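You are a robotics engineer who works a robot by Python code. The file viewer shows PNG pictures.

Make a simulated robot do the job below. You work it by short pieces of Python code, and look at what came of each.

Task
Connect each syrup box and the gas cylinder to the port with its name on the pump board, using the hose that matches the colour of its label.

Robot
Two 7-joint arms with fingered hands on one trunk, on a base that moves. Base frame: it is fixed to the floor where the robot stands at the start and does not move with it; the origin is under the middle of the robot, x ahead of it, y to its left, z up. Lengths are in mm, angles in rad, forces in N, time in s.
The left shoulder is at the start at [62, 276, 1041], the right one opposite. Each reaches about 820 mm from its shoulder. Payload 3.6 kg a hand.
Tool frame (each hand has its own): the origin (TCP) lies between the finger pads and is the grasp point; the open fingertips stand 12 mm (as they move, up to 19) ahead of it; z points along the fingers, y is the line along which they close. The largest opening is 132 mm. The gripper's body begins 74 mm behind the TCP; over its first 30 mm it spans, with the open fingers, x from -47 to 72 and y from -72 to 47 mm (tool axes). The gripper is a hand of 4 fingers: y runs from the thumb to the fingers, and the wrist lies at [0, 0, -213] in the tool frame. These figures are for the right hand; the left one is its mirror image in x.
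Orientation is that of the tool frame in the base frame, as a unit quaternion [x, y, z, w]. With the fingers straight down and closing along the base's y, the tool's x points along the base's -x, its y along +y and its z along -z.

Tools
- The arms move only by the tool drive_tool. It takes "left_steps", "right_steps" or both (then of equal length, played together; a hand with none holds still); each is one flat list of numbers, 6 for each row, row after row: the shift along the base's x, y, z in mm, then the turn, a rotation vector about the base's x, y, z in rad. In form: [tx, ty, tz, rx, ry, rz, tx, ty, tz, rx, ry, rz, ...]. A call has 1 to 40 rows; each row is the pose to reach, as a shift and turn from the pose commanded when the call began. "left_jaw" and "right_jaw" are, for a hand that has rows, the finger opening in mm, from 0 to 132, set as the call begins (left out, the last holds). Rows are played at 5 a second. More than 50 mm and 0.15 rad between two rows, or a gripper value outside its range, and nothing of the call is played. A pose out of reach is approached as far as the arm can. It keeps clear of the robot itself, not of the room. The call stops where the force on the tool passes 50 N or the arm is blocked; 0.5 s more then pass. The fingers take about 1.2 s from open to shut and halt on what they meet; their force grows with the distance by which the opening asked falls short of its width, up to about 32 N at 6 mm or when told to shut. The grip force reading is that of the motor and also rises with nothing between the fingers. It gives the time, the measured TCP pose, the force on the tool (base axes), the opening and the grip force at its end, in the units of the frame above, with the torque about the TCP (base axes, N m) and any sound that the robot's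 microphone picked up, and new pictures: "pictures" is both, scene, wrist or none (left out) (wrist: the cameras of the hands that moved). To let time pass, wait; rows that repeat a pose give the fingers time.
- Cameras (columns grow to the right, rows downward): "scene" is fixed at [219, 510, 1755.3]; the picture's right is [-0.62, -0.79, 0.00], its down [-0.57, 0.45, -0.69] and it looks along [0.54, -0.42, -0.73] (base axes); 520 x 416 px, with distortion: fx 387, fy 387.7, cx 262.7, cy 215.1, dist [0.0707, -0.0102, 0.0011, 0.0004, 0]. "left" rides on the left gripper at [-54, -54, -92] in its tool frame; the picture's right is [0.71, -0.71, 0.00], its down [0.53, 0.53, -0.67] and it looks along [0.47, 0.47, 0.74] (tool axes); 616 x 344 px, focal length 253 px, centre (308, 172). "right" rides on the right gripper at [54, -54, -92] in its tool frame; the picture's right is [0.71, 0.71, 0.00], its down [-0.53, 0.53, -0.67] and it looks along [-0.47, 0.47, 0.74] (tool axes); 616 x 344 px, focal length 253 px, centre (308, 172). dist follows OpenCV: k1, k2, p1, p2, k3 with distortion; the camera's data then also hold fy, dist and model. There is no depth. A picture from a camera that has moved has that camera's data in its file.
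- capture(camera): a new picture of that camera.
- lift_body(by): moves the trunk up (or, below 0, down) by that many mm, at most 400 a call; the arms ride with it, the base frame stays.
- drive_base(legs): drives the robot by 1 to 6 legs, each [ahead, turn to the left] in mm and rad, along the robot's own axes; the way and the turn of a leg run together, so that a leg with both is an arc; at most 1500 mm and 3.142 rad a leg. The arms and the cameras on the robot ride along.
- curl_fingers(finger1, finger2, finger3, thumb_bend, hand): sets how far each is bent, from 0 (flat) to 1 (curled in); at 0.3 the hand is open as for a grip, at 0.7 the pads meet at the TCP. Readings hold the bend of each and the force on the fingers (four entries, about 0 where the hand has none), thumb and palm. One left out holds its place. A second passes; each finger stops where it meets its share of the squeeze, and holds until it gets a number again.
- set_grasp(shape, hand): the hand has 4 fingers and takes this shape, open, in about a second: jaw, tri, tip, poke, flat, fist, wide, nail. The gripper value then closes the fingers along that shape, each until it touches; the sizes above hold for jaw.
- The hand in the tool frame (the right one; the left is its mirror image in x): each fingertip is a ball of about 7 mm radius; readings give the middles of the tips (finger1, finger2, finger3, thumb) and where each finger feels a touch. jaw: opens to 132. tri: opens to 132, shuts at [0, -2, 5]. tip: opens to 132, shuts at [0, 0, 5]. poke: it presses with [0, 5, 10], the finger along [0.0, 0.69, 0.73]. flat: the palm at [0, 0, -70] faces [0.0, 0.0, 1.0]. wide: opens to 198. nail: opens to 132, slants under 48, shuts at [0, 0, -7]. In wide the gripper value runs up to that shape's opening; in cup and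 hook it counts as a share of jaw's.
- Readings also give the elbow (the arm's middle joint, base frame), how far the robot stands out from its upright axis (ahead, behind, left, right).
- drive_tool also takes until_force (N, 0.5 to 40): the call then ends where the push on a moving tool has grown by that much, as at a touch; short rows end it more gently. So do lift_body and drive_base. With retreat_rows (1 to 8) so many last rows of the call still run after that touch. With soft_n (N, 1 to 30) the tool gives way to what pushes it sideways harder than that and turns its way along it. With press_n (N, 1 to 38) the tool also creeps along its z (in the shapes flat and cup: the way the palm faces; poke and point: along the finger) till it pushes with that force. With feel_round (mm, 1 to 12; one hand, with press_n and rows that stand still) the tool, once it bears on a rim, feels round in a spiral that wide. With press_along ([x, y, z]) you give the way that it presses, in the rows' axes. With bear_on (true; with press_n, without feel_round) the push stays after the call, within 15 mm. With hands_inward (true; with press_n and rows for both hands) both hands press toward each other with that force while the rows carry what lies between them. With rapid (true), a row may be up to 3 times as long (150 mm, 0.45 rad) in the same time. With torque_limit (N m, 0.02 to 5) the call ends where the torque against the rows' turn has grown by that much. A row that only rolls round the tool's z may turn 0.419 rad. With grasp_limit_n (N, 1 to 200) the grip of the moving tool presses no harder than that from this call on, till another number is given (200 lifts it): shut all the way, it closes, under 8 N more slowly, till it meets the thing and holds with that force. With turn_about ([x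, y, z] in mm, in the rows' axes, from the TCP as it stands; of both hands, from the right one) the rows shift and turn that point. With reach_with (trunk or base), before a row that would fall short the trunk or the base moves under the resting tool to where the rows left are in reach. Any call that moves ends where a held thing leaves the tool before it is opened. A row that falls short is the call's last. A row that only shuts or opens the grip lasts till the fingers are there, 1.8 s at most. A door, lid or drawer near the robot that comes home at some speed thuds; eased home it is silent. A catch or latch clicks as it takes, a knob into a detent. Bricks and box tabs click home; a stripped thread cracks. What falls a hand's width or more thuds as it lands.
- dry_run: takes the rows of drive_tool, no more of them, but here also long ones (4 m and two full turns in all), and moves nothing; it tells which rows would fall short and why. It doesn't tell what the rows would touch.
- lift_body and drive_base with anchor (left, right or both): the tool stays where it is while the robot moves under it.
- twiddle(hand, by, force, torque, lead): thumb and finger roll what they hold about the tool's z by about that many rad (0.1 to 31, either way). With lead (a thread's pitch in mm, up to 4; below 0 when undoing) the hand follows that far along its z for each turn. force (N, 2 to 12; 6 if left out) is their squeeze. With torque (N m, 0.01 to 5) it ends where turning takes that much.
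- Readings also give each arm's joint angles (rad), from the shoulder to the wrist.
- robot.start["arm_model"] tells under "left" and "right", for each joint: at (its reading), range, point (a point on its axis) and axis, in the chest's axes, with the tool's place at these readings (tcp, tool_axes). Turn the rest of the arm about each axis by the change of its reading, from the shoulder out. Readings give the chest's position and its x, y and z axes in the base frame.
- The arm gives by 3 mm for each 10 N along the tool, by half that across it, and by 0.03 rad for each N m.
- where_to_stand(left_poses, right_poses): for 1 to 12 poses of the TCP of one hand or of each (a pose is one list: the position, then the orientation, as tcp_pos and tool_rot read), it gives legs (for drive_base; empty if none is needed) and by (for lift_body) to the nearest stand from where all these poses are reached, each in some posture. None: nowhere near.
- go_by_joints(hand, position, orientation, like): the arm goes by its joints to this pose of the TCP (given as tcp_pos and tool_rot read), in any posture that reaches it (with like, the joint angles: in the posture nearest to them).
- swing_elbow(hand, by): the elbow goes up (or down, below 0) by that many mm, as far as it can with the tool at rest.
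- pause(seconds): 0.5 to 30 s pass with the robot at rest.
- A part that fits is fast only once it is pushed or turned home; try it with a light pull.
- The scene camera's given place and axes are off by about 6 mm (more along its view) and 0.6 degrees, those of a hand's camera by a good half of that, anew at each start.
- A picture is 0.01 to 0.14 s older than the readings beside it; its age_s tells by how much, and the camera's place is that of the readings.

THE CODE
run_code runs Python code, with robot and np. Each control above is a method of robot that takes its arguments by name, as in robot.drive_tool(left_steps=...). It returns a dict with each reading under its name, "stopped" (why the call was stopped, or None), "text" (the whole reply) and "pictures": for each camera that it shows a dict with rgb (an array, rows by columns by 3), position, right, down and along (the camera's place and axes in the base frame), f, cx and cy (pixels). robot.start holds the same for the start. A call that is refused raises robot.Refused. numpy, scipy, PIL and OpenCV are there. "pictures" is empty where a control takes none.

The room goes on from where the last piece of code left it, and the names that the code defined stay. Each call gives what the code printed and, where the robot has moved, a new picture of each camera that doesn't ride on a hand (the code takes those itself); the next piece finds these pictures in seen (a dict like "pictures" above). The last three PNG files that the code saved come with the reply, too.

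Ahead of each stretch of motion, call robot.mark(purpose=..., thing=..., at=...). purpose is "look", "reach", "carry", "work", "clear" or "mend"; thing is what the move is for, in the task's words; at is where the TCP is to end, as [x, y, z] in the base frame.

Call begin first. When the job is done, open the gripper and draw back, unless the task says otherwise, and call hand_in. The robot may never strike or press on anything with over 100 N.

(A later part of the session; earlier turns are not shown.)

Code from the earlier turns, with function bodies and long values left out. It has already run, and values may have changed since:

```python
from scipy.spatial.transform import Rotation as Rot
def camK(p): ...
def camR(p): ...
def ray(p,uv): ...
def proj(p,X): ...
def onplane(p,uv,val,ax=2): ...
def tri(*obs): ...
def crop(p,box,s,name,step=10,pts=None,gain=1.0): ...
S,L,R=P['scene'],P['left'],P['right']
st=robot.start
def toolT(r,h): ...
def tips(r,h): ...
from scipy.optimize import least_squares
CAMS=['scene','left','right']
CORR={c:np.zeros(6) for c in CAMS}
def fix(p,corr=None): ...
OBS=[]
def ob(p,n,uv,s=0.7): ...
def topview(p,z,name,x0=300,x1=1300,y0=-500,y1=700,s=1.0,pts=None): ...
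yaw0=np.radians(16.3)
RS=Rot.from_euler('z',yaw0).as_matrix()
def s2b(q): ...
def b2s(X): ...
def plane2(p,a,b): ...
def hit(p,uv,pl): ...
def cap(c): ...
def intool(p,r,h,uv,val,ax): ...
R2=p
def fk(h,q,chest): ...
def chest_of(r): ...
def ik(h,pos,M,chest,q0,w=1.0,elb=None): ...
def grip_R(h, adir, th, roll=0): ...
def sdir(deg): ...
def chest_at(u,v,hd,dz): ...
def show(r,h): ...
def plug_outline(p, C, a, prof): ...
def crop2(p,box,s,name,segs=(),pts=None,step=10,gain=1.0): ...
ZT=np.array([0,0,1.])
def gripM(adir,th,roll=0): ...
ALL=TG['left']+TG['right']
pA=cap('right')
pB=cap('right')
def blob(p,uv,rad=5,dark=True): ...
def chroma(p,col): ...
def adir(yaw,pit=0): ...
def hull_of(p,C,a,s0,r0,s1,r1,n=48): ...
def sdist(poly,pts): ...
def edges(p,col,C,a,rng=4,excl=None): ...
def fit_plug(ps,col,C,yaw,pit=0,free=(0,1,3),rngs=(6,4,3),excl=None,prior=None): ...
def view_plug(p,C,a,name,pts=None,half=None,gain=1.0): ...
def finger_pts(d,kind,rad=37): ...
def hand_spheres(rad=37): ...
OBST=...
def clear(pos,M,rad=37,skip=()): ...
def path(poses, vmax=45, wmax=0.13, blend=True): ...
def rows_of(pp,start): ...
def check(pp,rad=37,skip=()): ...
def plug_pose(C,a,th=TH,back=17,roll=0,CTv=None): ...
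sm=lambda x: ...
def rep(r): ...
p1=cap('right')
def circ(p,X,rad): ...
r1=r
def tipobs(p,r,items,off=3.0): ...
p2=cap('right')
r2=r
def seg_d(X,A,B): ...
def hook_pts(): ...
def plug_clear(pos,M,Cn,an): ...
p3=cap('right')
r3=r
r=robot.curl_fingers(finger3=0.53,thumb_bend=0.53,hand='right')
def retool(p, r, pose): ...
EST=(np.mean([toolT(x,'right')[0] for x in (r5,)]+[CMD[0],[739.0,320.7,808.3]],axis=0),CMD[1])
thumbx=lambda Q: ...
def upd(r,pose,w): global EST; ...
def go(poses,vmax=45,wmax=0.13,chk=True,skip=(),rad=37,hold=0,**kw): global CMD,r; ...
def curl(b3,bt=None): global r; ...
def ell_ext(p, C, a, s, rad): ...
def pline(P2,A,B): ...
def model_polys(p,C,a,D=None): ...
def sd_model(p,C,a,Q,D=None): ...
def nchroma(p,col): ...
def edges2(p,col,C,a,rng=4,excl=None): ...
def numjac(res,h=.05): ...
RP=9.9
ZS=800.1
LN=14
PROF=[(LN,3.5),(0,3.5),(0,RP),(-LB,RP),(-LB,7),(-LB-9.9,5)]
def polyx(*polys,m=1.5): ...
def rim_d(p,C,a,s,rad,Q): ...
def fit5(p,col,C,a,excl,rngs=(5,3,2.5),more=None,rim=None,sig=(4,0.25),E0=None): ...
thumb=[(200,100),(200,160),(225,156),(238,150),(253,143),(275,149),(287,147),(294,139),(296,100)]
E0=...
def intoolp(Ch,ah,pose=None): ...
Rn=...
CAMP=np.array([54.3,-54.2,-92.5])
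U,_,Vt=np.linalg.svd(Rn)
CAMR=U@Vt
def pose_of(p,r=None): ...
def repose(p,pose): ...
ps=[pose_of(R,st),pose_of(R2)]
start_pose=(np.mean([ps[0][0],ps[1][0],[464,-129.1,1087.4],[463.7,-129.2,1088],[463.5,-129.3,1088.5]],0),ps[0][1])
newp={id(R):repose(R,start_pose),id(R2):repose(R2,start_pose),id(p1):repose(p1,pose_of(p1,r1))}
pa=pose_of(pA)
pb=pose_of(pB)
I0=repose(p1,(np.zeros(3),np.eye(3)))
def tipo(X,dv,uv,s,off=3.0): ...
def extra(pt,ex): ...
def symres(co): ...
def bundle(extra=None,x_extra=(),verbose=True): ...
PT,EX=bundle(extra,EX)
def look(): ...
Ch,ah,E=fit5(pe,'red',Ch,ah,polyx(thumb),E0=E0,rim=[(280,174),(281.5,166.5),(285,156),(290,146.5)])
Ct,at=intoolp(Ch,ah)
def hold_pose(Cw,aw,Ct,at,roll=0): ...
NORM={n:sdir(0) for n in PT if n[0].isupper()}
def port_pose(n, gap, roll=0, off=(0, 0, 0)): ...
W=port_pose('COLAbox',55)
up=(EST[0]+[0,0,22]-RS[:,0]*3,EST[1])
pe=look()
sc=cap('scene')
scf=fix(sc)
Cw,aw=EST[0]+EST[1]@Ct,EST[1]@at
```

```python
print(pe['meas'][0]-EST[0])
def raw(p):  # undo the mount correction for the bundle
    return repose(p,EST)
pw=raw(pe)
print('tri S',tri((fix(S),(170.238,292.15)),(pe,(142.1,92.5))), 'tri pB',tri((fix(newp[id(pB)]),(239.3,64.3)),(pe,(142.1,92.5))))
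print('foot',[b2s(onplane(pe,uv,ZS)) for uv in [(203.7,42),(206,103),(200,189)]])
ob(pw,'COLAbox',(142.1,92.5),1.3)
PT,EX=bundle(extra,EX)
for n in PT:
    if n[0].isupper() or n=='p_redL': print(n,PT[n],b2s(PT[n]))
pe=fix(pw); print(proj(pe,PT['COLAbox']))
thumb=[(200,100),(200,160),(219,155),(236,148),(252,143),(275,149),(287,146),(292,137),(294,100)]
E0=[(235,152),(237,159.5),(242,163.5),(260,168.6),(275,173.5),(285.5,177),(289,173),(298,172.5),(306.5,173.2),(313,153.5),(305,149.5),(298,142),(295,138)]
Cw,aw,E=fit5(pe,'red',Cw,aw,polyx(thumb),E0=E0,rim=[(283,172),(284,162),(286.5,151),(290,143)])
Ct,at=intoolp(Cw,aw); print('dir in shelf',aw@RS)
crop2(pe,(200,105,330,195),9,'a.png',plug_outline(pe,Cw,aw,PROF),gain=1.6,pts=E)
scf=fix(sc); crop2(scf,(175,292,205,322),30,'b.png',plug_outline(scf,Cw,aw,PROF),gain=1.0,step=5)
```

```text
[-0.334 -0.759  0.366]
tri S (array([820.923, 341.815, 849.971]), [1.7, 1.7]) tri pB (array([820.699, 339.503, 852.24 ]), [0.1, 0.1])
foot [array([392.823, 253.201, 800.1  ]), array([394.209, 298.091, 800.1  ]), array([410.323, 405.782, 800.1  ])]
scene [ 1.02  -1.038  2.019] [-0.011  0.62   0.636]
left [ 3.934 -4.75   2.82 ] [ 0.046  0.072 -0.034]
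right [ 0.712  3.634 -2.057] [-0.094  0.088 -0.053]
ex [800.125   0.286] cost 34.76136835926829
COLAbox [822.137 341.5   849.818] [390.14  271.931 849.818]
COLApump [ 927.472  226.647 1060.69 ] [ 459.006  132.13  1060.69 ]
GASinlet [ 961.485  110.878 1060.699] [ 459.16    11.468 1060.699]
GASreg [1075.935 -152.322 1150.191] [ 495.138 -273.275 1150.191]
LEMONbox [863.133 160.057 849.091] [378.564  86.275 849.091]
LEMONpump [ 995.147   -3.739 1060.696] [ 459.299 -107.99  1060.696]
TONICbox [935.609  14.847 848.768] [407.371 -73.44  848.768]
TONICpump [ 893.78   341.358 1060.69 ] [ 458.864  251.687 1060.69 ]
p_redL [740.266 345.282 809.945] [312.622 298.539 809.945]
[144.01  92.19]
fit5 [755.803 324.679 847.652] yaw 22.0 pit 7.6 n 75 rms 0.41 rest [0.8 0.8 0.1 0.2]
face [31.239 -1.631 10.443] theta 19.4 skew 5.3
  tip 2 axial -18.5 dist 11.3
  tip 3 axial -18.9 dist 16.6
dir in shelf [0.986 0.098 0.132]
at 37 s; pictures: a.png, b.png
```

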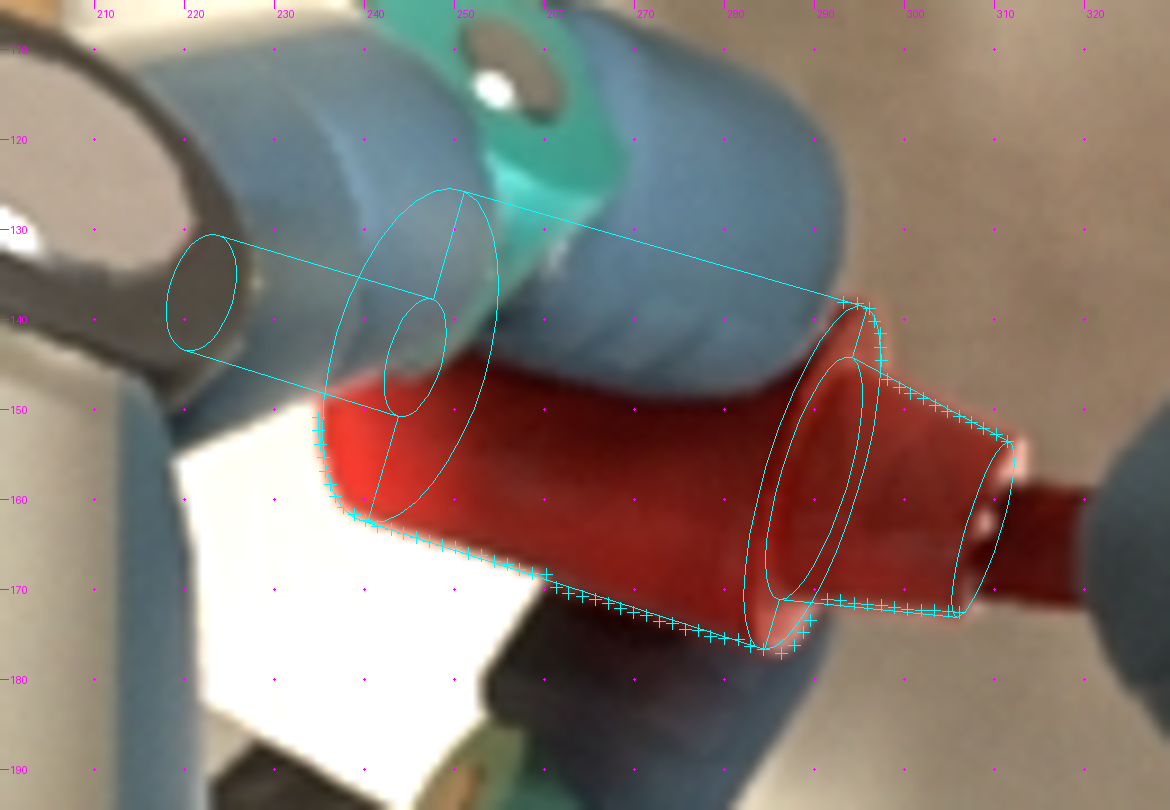

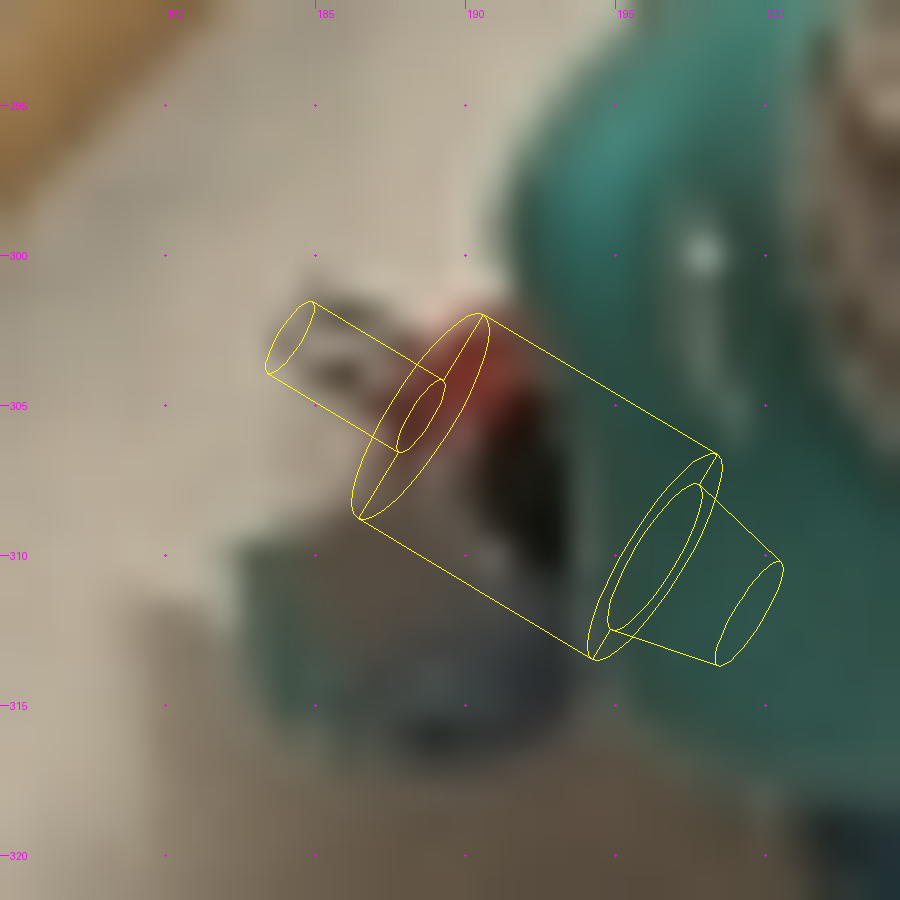

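```python
def on_face(p,uv,u):
    return hit(p,uv,(s2b([u,0,0]),RS[:,0]))
for u in (389,391,393): print(b2s(on_face(pe,(142.1,92.5),u)))
PORT=dict(PT); PORT['COLAbox']=on_face(pe,(142.1,92.5),391.0)
def port_pose(n,gap,roll=0,off=(0,0,0)):
    return hold_pose(PORT[n]-NORM[n]*(gap+LN)+np.array(off),NORM[n],Ct,at,roll)
print('seated',clear(*port_pose('COLAbox',-LN),rad=20)['cola'])
go([port_pose('COLAbox',8)],vmax=12,wmax=0.05,rad=20)
def held(col,show=True,E0=None,rim=None,rngs=(6,4,2.5)):
    global pe,Cw,aw,Ct,at
    pe=look(); Cw,aw=EST[0]+EST[1]@Ct,EST[1]@at
    Cw,aw,E=fit5(pe,col,Cw,aw,polyx(thumb),E0=E0,rim=rim,rngs=rngs)
    Ct,at=intoolp(Cw,aw); print('dir in shelf',aw@RS,'tip',b2s(Cw+LN*aw),'meas-EST',pe['meas'][0]-EST[0])
    return E
E=held('red'); print('port',b2s(PORT['COLAbox']))
crop2(pe,(150,80,340,200),7,'a.png',plug_outline(pe,Cw,aw,PROF),gain=1.5,pts=np.r_[E,[proj(pe,PORT['COLAbox'])]])
sc=cap('scene');scf=fix(sc); crop2(scf,(158,278,198,312),25,'b.png',plug_outline(scf,Cw,aw,PROF),gain=1.2,step=5,pts=proj(scf,PORT['COLAbox']))
```

```text
[389.    271.075 851.686]
[391.    272.277 850.388]
[393.    273.478 849.09 ]
seated (np.float64(-0.1), 25)
rows 6 {'shelf': (36.7, 'sph', 22, 'row', 0), 'cola': (21.9, 'sph', 25, 'row', 5), 'lemon': (55.2, 'sph', 0, 'row', 5)}
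t 38.5 stop None tcp [772.  321.2 851.3] err [ 0.429 -1.47   1.27 ] [ 0.053 -0.008 -0.136] F [-0.1, 0.0, 0.2] elbow [ 159.    6. 1124.] q [1.164, 0.408, -1.271, 1.122, 0.93, -1.278, -1.08]
  tips [[18.4, -0.2, -27.0], [-0.7, 18.2, -26.9], [-20.1, -0.5, 5.0], [-0.6, -19.2, 1.6]] ff [0.0, 0.1, 9.2, 0.1, 9.8, 0.1] bend [0.77, 0.77, 0.62, 0.61]
fit5 [800.501 339.524 851.688] yaw 30.1 pit 2.1 n 73 rms 0.32 rest []
face [31.78  -5.474  9.326] theta 16.8 skew -8.9
  tip 2 axial -16.2 dist 11.1
  tip 3 axial -21.9 dist 15.6
dir in shelf [0.97  0.238 0.036] tip [382.406 279.444 852.193] meas-EST [ 0.366 -1.772  0.481]
port [391.    272.277 850.388]
at 40 s; pictures: scene, a.png, b.png
```

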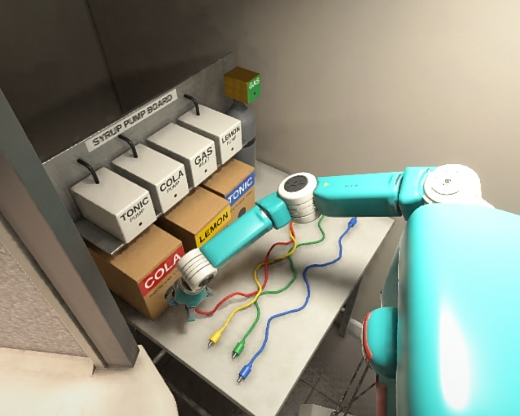

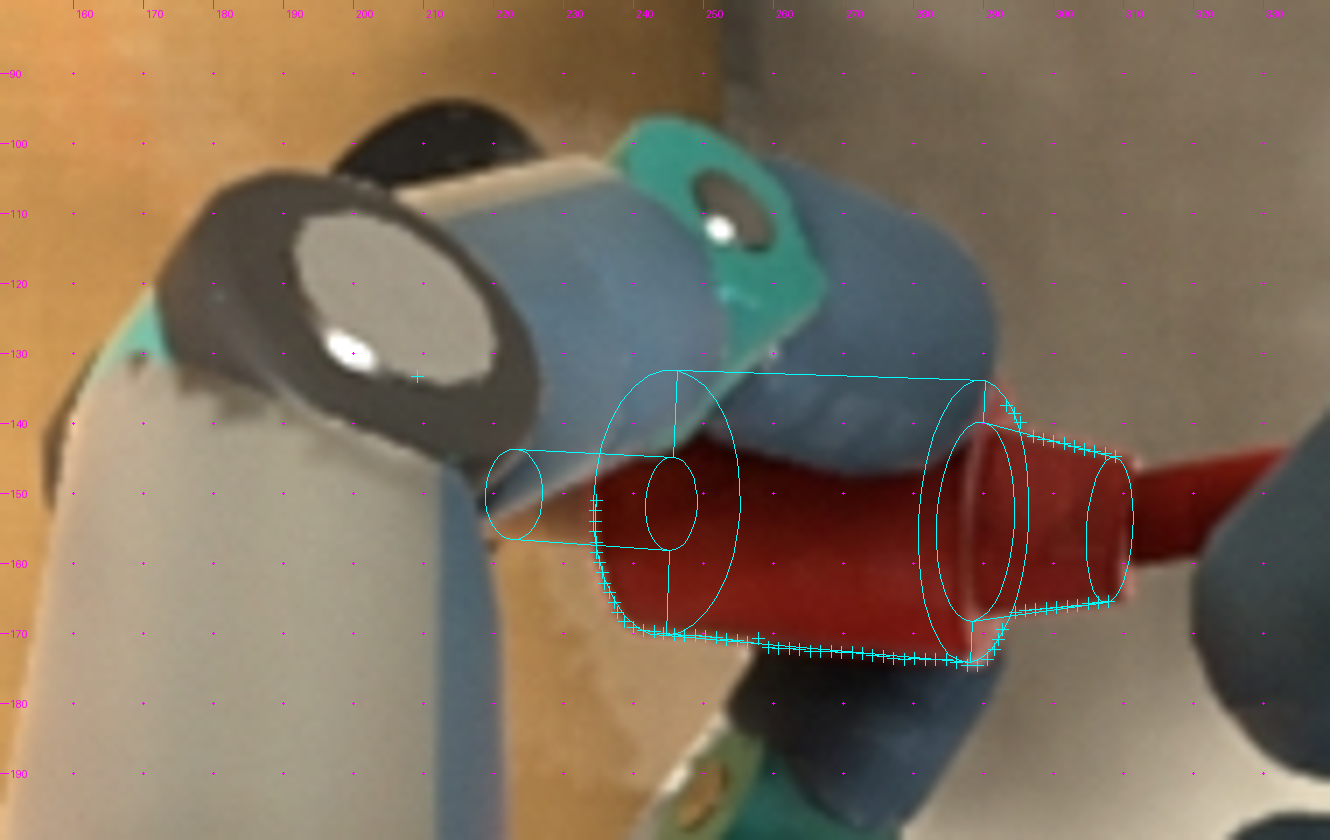

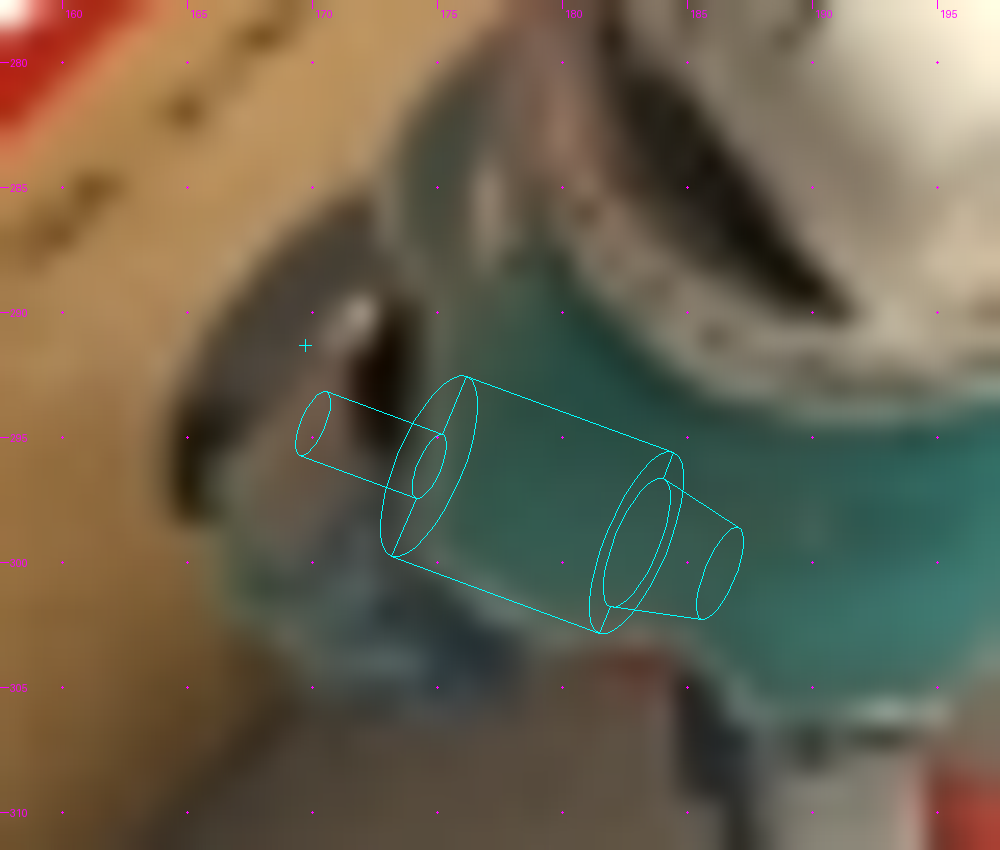

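```python
crop2(pe,(215,120,330,195),11,'a.png',gain=2.2)
crop2(scf,(150,260,250,350),10,'b.png',gain=1.2)
print(r.get('right_touch'))
```

```text
[None, None, [-17.1, -2.7, 5.2], [-3.5, -15.6, 0.5]]
at 40 s; pictures: a.png, b.png
```

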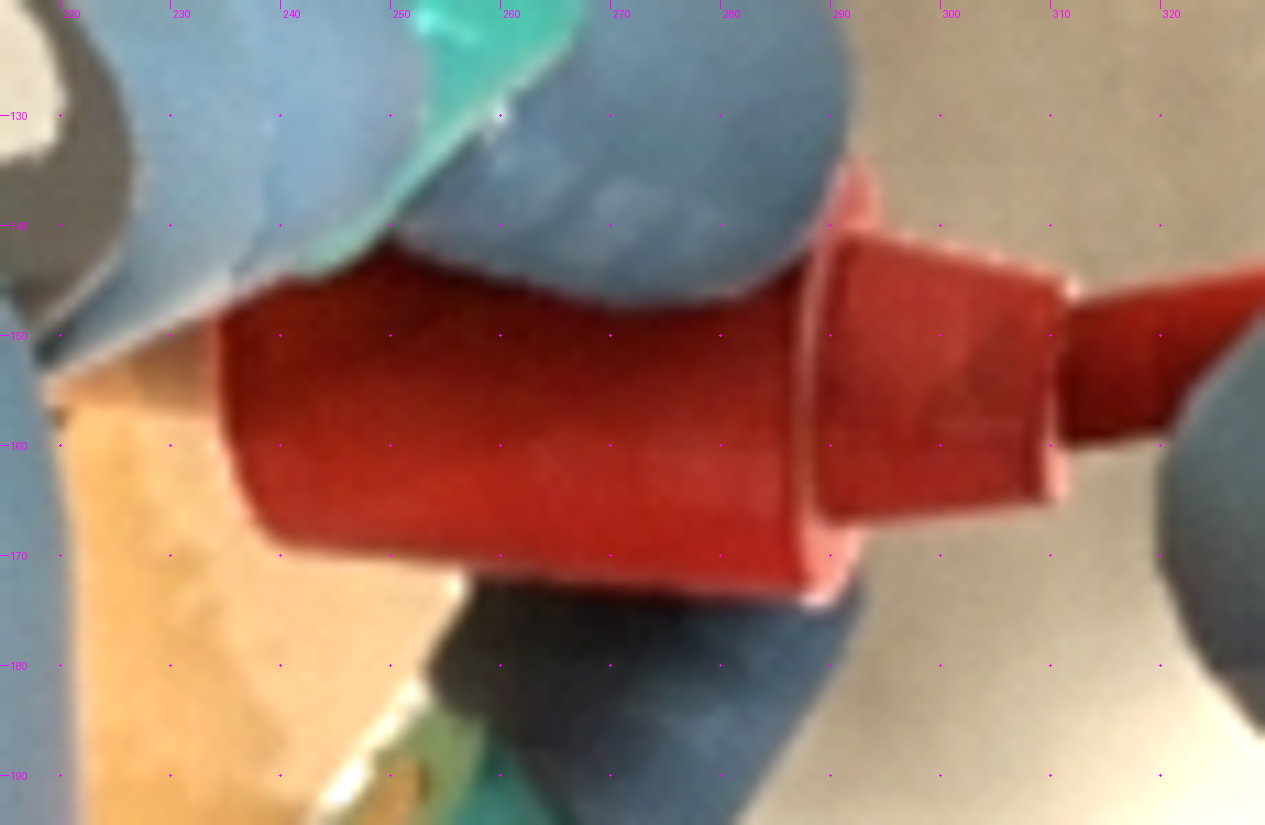

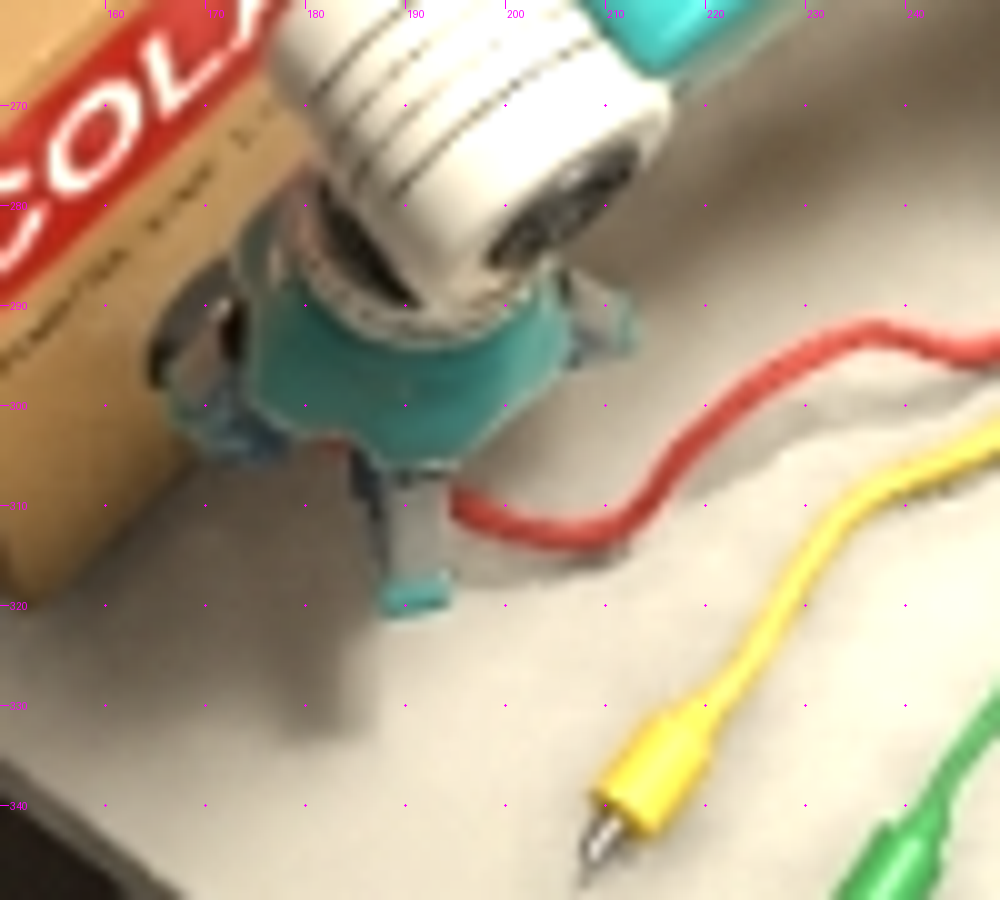

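```python
thumb=[(200,100),(200,160),(219,154),(236,147),(250,141),(273,147.5),(286,143),(290,135),(292,100)]
E=held('red',rim=[(287.3,168),(286.7,158),(287.5,148),(289,141)],rngs=(3,2.5,2.5))
crop2(pe,(200,105,330,195),9,'a.png',plug_outline(pe,Cw,aw,PROF),gain=1.9,pts=E)
print('seated',clear(*port_pose('COLAbox',-LN),rad=20)['cola'])
```

```text
numpy/_core/fromnumeric.py:3860: RuntimeWarning: Mean of empty slice.
  return _methods._mean(a, axis=axis, dtype=dtype,
numpy/_core/_methods.py:144: RuntimeWarning: invalid value encountered in scalar divide
  ret = ret.dtype.type(ret / rcount)
fit5 [800.076 339.068 851.647] yaw 25.2 pit 7.7 n 0 rms nan rest [0. 0. 0. 0.]
face [31.234 -5.204  9.189] theta 11.4 skew -3.8
  tip 2 axial -16.6 dist 9.8
  tip 3 axial -19.6 dist 17.6
dir in shelf [0.979 0.154 0.133] tip [381.991 277.944 853.511] meas-EST [ 0.613 -1.538  0.067]
Traceback (most recent call last):
  File "code46", line 4, in <module>
    crop2(pe,(200,105,330,195),9,'a.png',plug_outline(pe,Cw,aw,PROF),gain=1.9,pts=E)
    ~~~~~^^^^^^^^^^^^^^^^^^^^^^^^^^^^^^^^^^^^^^^^^^^^^^^^^^^^^^^^^^^^^^^^^^^^^^^^^^^
  File "code15", line 24, in crop2
    crop(p,box,s,name,step=step,pts=pts,gain=gain); im=Image.open(name); d=ImageDraw.Draw(im)
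    ~~~~^^^^^^^^^^^^^^^^^^^^^^^^^^^^^^^^^^^^^^^^^^
  File "code2", line 38, in crop
    for u,v in np.atleast_2d(pts):
        ^^^
ValueError: not enough values to unpack (expected 2, got 0)
at 41 s; pictures: none, as the robot has not moved
```

```python
crop2(pe,(100,50,420,250),4,'a.png',plug_outline(pe,Cw,aw,PROF),gain=1.3,step=20)
pn=look(); crop2(pn,(100,50,420,250),4,'b.png',gain=1.3,step=20)
sc=cap('scene'); crop2(sc,(130,240,270,380),7,'c.png',gain=1.1)
```

```text
at 41 s; pictures: a.png, b.png, c.png
```

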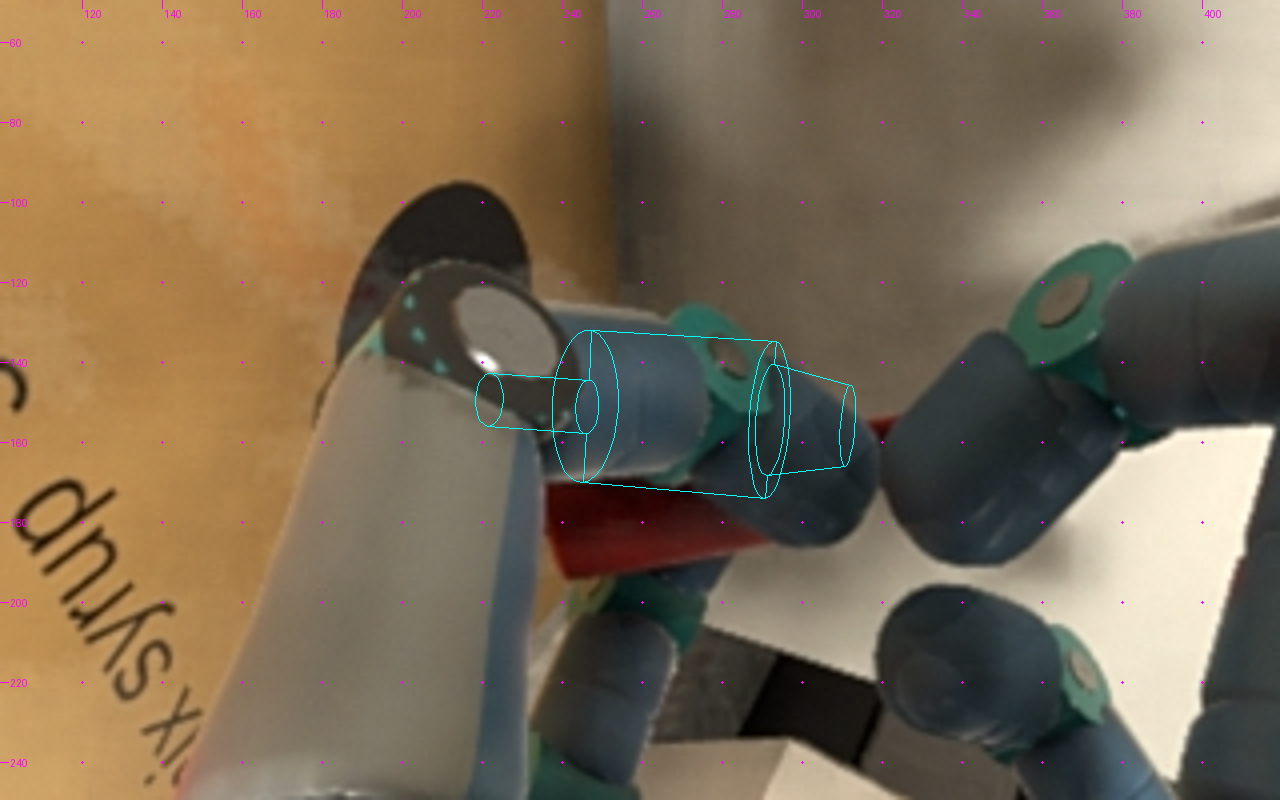

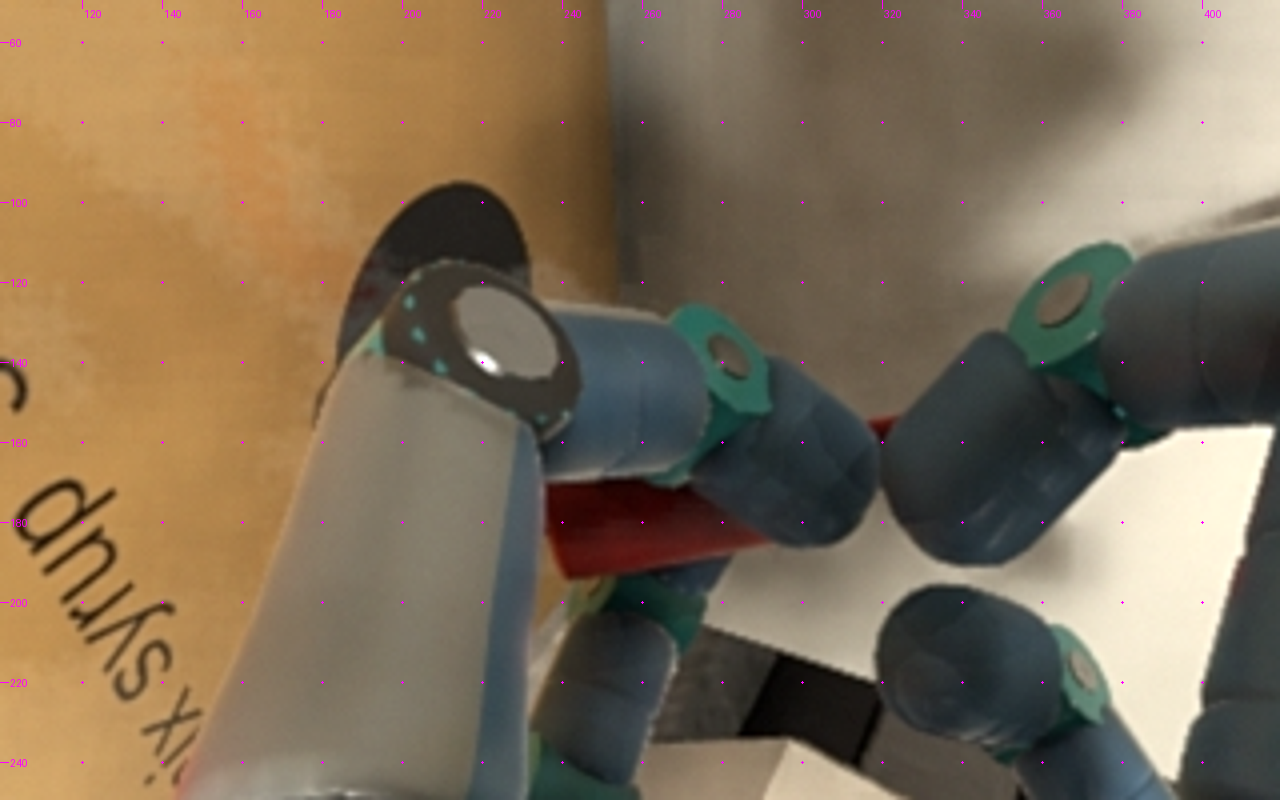

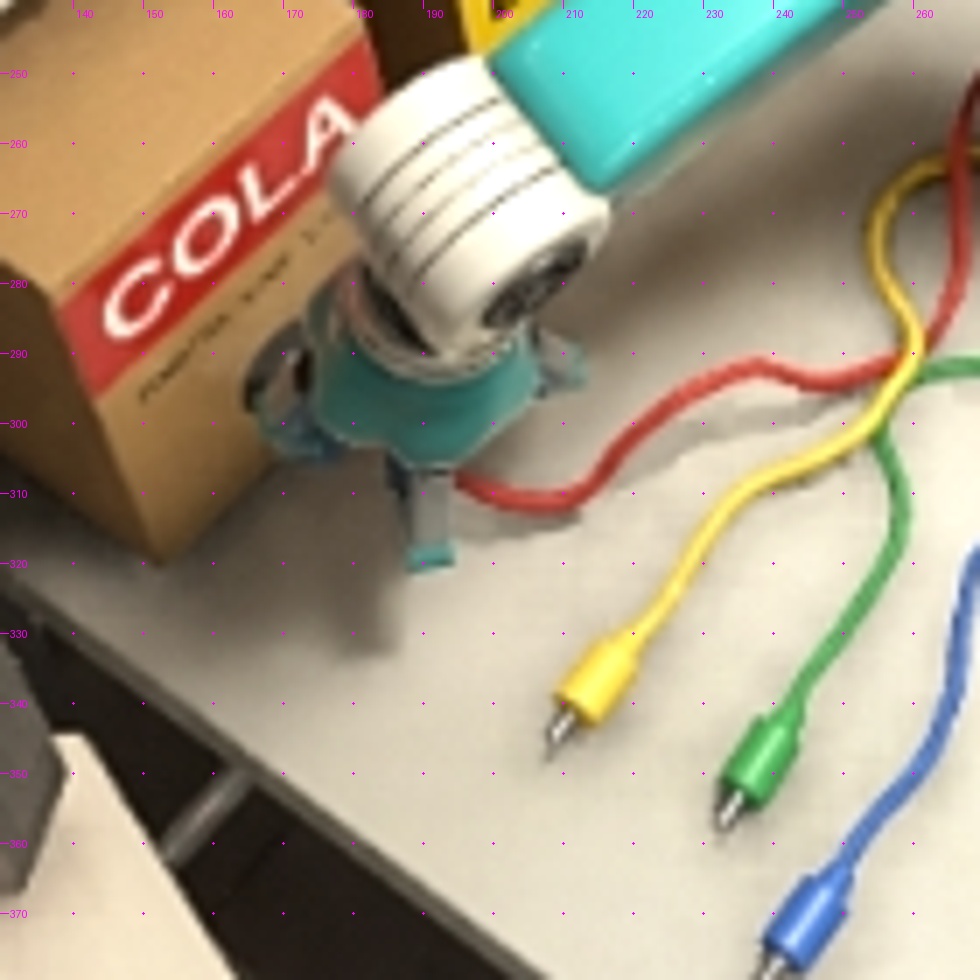

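```python
robot.mark(purpose="mend",thing="red hose's left plug",at=[730,312,816])
t,M=EST
tgt=t-RS[:,0]*45+RS[:,1]*5; tgt[2]=816
go([(t-RS[:,0]*28+[0,0,-8],M),(tgt,M)],vmax=14,rad=20,until_force=5)
curl(0.5)
sc=cap('scene'); crop2(sc,(130,240,270,380),7,'c.png',gain=1.1)
pn=look(); crop2(pn,(100,50,420,250),4,'b.png',gain=1.3,step=20)
```

```text
rows 7 {'shelf': (7.9, 'sph', 22, 'row', 6), 'cola': (28.0, 'sph', 25, 'row', 0)}
t 43.6 stop stopped in row 7 (right hand): the held thing left the tool; the commanded pose is now the measured one tcp [735.7 313.2 826.2] err [ 8.659 -1.418 10.2  ] [ 0.113 -0.083 -0.172] F [-0.1, -1.1, -0.6] elbow [ 153.    2. 1106.] q [1.119, 0.407, -1.321, 1.23, 0.874, -1.285, -0.953]
  tips [[18.4, -0.2, -27.0], [-0.7, 18.2, -26.9], [-9.6, 0.5, 1.6], [0.3, -14.7, -1.1]] ff [0.0, 0.0, 0.1, 0.0, 0.1, 0.0] bend [0.77, 0.77, 0.7, 0.63]
t 44.9 stop None tcp [735.4 313.4 826.2] err [ 8.359 -1.218 10.2  ] [ 0.051  0.012 -0.178] F [0.0, 0.7, 0.1] elbow [ 153.    2. 1106.] q [1.119, 0.405, -1.321, 1.23, 0.874, -1.285, -0.953]
  tips [[18.4, -0.2, -27.0], [-0.7, 18.2, -26.9], [-40.2, 0.0, 4.7], [-0.1, -38.2, 5.0]] ff [0.0, 0.0, 0.0, 0.0, 0.0, 0.1] bend [0.77, 0.77, 0.5, 0.5]
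  touch None grasp 0.1 mean F [0.06, 0.01, 0.26]
at 45 s; pictures: scene, c.png, b.png
```

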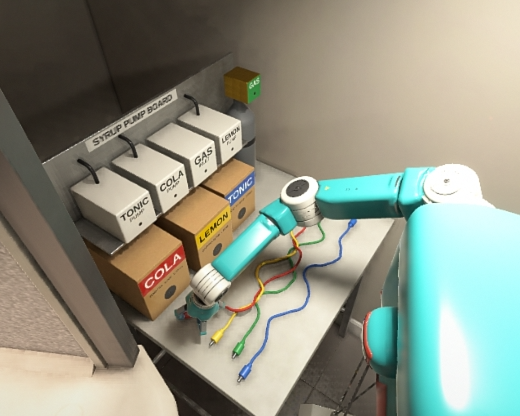

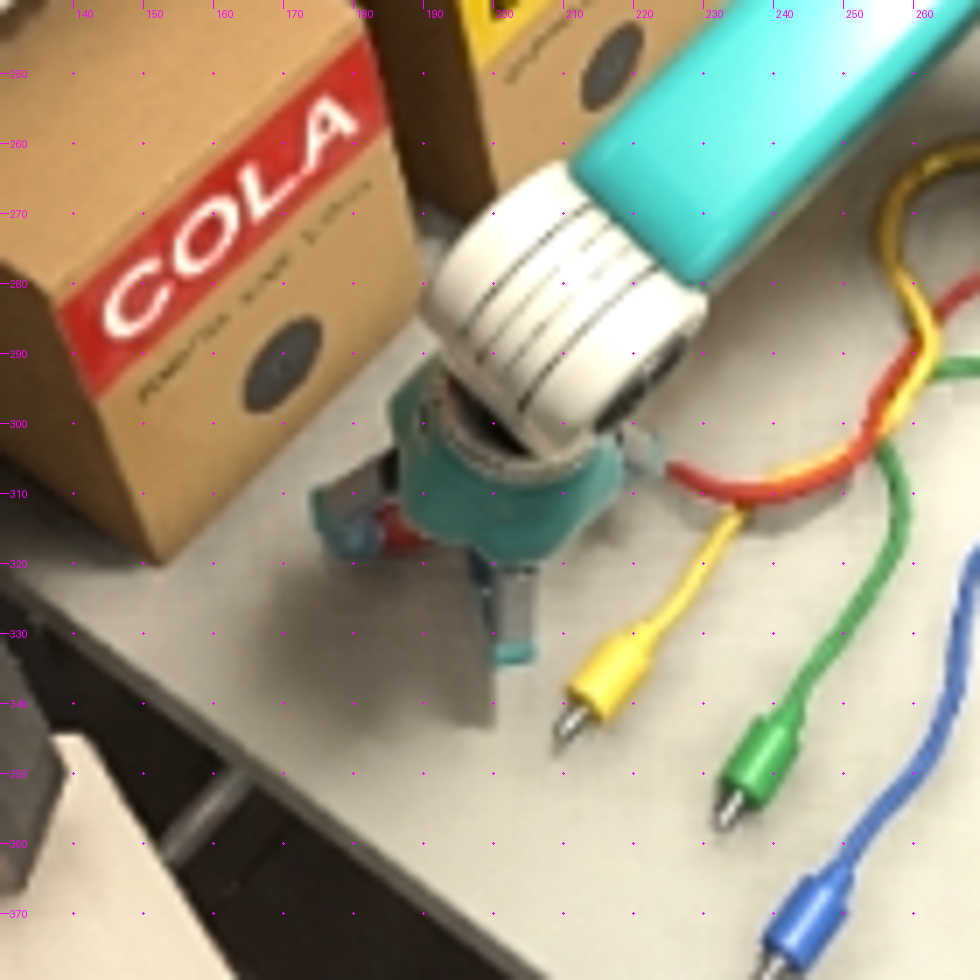

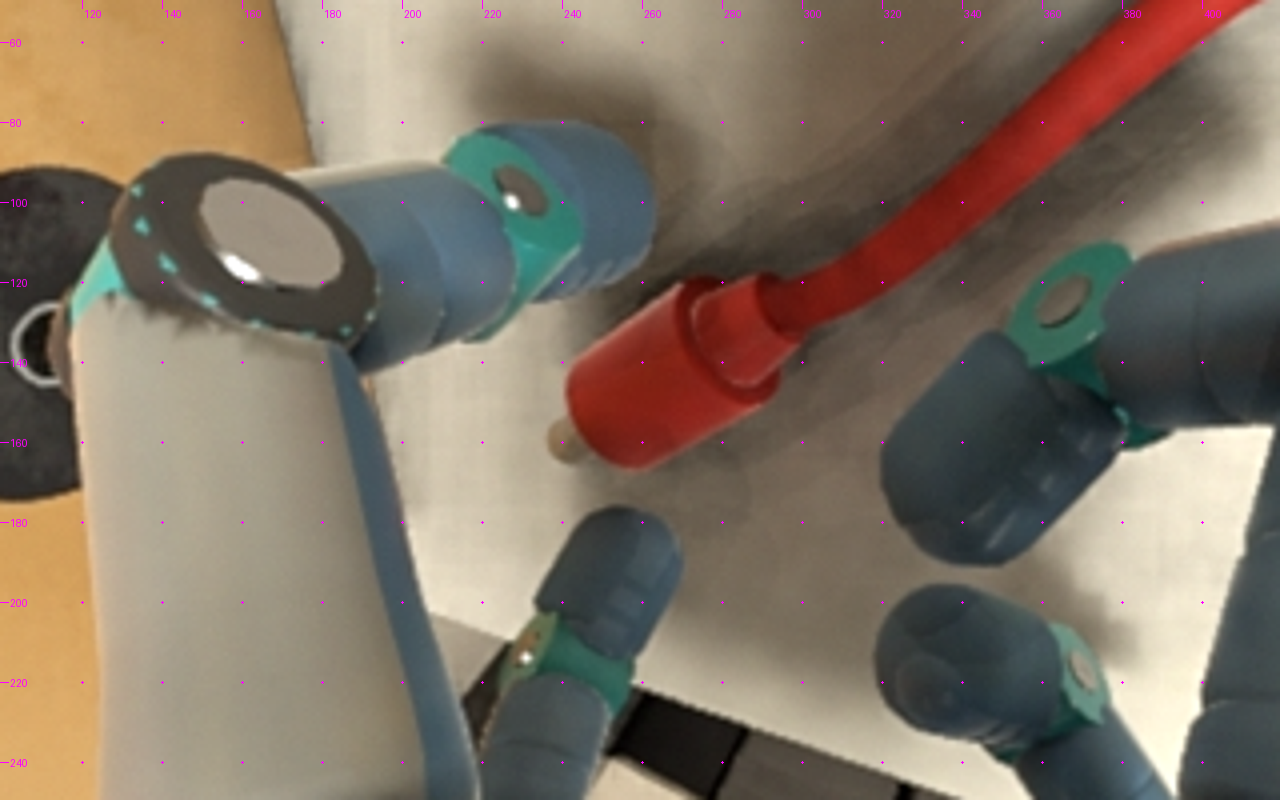

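```python
Ic=fix(I0)
for uv,lab in [((205,122),'PIP pinch19'),((255,112),'DIP pinch19'),((192,116),'PIP .575'),((250,111),'DIP .575'),((173,110),'PIP .53'),((238,104),'DIP .53')]:
    print(lab,onplane(Ic,uv,7,0))
print('PIP open',onplane(Ic,(158,105.5),7,0),onplane(Ic,(161,44),7,0))
C0=onplane(pn,(254,152),ZS+RP); T0=onplane(pn,(283,133),ZS+RP); y0=np.arctan2(*(C0-T0)[1::-1])
Cn,yn,_,E=fit_plug([pn],'red',C0,y0,rngs=(6,4,3,2)); an=adir(yn); print(b2s(Cn),np.degrees(yn-yaw0))
crop2(pn,(200,90,340,200),8,'a.png',plug_outline(pn,Cn,an,PROF),gain=1.4)
FT=np.array([-1,1,0])/np.sqrt(2); ST=np.cross(ZT,FT); B3=np.c_[FT,ST,ZT]
def finger_pts(d,rad):
    d=np.array(d,float); pip=np.interp(rad,[7,20,28,34,73],[39,46,51,55,58])
    pr=[(36,-74,12),((36+pip)/2,-54,8.5),(pip,-33,8),(np.interp(rad,[7,20,34,73],[22,32,41,67]),-10,7.5),(rad,5,7.3)]
    return [np.r_[d*r_+[0,0,z],q] for r_,z,q in pr]
def hand_spheres(rad=29):
    return np.array([[57,-57,-98,16],[40,-40,-105,10],[0,0,-97,38],[0,0,-130,39],[0,0,-170,42],[0,0,-213,62]]+sum([finger_pts(d,rad) for d in([1,0,0],[0,1,0],[-1,0,0],[0,-1,0])],[]))
TH=np.radians(4.5); CT=14.5*FT+5*ZT
ch=chest_of(r); q0=np.array(r['right_joint angles'])
for dz in (0,100,170):
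  print('dz',dz)
  for n,X,d in ALL:
    M=gripM(sdir(d),TH)
    q,e,pts=ik('right',s2b(X)-M@CT,M,(ch[0]+[0,0,dz],ch[1]),np.array([1.2,0.773,-1.35,1.386,1.0,-1.4,0.4-np.radians(d)*0.7]))
    print('  %-9s'%n,q,round(e,1),'elbow',b2s(pts[3]).round())
```

```text
PIP pinch19 [  7.    -46.813 -33.985]
DIP pinch19 [  7.    -33.683 -11.273]
PIP .575 [  7.    -50.376 -35.088]
DIP .575 [  7.    -35.608 -13.026]
PIP .53 [  7.    -54.762 -37.52 ]
DIP .53 [  7.    -40.496 -14.396]
PIP open [  7.    -57.855 -39.33 ] [  7.    -68.029 -14.449]
fit red [765.217 344.922 810.   ] yaw 61.5 pit 0.0 bias 0.04 n [67] rms 0.14
[336.469 291.191 810.   ] 45.202527013579754
dz 0
  redL      [ 1.144  0.323 -1.219  0.868  1.252 -1.243 -0.894] 0.0 elbow [ 147.   29. 1109.]
  colabox   [ 1.244  0.252 -1.178  0.615  1.236 -1.303  0.156] 0.0 elbow [ 146.   61. 1135.]
  yelL      [ 1.066  0.545 -1.288  1.342  1.223 -1.254 -0.917] 0.0 elbow [ 158.  -44. 1107.]
  lembox    [ 1.03   0.868 -1.218  1.368  1.275 -1.276  0.281] 0.0 elbow [ 159. -140. 1143.]
  blueL     [ 1.054  0.392 -1.377  1.621  1.073 -1.343 -0.599] 0.0 elbow [ 143.   -3. 1086.]
  tonpump   [ 1.654  0.241 -1.126  0.198  1.396 -1.579 -0.162] 3.2 elbow [ 143.  105. 1263.]
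  greenL    [ 1.049  0.521 -1.355  1.598  1.142 -1.293 -0.872] 0.0 elbow [ 154.  -40. 1098.]
  gasin     [ 1.322  1.05  -1.052  1.183  1.49  -1.638 -0.041] 0.0 elbow [ 167. -157. 1247.]
  blueR     [ 0.704  1.812 -1.727  2.066  1.14  -0.608  1.774] 0.0 elbow [  -2. -337. 1281.]
  tonbox    [ 0.907  1.128 -1.166  1.292  1.413 -1.171 -0.08 ] 0.0 elbow [ 129. -219. 1163.]
  redR      [ 0.662  1.461 -1.268  1.367  1.588 -0.936  0.894] 0.0 elbow [  60. -303. 1199.]
  colapump  [ 1.435  0.75  -1.071  0.973  1.42  -1.659  0.055] 0.0 elbow [ 186.  -61. 1245.]
  yelR      [ 0.626  1.624 -1.422  1.494  1.686 -0.778  1.106] 0.0 elbow [  31. -324. 1234.]
  lempump   [ 1.222  1.277 -1.033  1.195  1.556 -1.596 -0.256] 0.0 elbow [ 135. -223. 1255.]
  greenR    [ 0.692  1.692 -1.553  1.694  1.556 -0.696  1.198] 0.0 elbow [  23. -328. 1253.]
  reg       [ 1.564  1.128 -1.165  0.197  1.447 -1.728 -1.038] 3.8 elbow [ 158. -159. 1311.]
dz 100
  redL      [ 1.1   -0.002 -1.277  0.196  1.381 -0.986 -1.256] 8.0 elbow [  89.  107. 1176.]
  colabox   [ 1.179  0.041 -1.374  0.195  1.429 -1.033 -0.04 ] 19.7 elbow [ 104.  106. 1197.]
  yelL      [ 0.952  0.371 -1.329  1.004  1.166 -1.075 -1.073] 0.0 elbow [ 128.  -11. 1158.]
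  lembox    [ 0.923  0.693 -1.256  1.087  1.204 -1.103  0.178] 0.0 elbow [ 146. -106. 1190.]
  blueL     [ 0.92   0.273 -1.454  1.329  0.968 -1.16  -0.721] 0.0 elbow [ 109.   11. 1139.]
  tonpump   [ 1.502  0.193 -1.17   0.197  1.396 -1.416 -0.153] 4.5 elbow [ 142.  104. 1310.]
  greenL    [ 0.924  0.385 -1.425  1.304  1.051 -1.116 -0.994] 0.0 elbow [ 123.  -20. 1149.]
  gasin     [ 1.173  0.996 -1.099  1.174  1.431 -1.455 -0.036] 0.0 elbow [ 165. -157. 1301.]
  blueR     [ 0.437  1.525 -1.566  1.792  0.993 -0.541  1.871] 0.0 elbow [  21. -329. 1292.]
  tonbox    [ 0.804  0.918 -1.166  0.997  1.356 -1.023 -0.198] 0.0 elbow [ 127. -181. 1202.]
  redR      [ 0.513  1.181 -1.138  1.041  1.497 -0.872  0.779] 0.0 elbow [  66. -272. 1213.]
  colapump  [ 1.29   0.698 -1.115  0.96   1.362 -1.49   0.056] 0.0 elbow [ 183.  -61. 1295.]
  yelR      [ 0.399  1.335 -1.207  1.192  1.583 -0.748  1.037] 0.0 elbow [  37. -307. 1241.]
  lempump   [ 1.063  1.215 -1.072  1.187  1.514 -1.399 -0.25 ] 0.0 elbow [ 135. -223. 1312.]
  greenR    [ 0.457  1.419 -1.394  1.414  1.476 -0.628  1.176] 0.0 elbow [  36. -315. 1266.]
  reg       [ 1.23   1.227 -0.991  0.551  1.491 -1.59  -0.856] 0.0 elbow [ 142. -211. 1350.]
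dz 170
  redL      [ 1.006 -0.012 -1.428  0.195  1.471 -0.824 -1.244] 41.2 elbow [  74.   97. 1218.]
  colabox   [ 1.077  0.026 -1.429  0.195  1.422 -0.886 -0.021] 49.0 elbow [  90.   97. 1237.]
  yelL      [ 0.89   0.131 -1.274  0.514  1.189 -0.923 -1.351] 0.0 elbow [  86.   46. 1197.]
  lembox    [ 0.866  0.498 -1.24   0.731  1.203 -0.97   0.002] 0.0 elbow [ 127.  -59. 1221.]
  blueL     [ 0.833  0.141 -1.483  1.015  0.95  -1.002 -0.861] 0.0 elbow [  74.   34. 1180.]
  tonpump   [ 1.403  0.165 -1.281  0.195  1.47  -1.28  -0.144] 13.3 elbow [ 138.  102. 1343.]
  greenL    [ 0.84   0.239 -1.442  0.983  1.041 -0.971 -1.147] 0.0 elbow [  91.    9. 1187.]
  gasin     [ 1.084  0.919 -1.128  1.089  1.383 -1.333 -0.063] 0.0 elbow [ 163. -147. 1337.]
  blueR     [ 0.308  1.315 -1.46   1.535  0.993 -0.509  1.791] 0.0 elbow [  16. -315. 1295.]
  tonbox    [ 0.769  0.676 -1.098  0.581  1.358 -0.923 -0.43 ] 0.0 elbow [ 121. -122. 1225.]
  redR      [ 0.491  0.895 -1.002  0.603  1.471 -0.84   0.525] 0.0 elbow [  70. -215. 1216.]
  colapump  [ 1.205  0.619 -1.14   0.853  1.319 -1.369  0.014] 0.0 elbow [ 176.  -47. 1330.]
  yelR      [ 0.328  1.067 -1.036  0.841  1.527 -0.761  0.85 ] 0.0 elbow [  34. -271. 1237.]
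  lempump   [ 0.971  1.129 -1.09   1.104  1.472 -1.278 -0.275] 0.0 elbow [ 136. -212. 1348.]
  greenR    [ 0.33   1.185 -1.233  1.121  1.456 -0.632  1.033] 0.0 elbow [  29. -292. 1264.]
  reg       [ 1.093  1.183 -0.969  0.56   1.515 -1.464 -0.849] 0.0 elbow [ 141. -213. 1386.]
at 45 s; pictures: a.png
```

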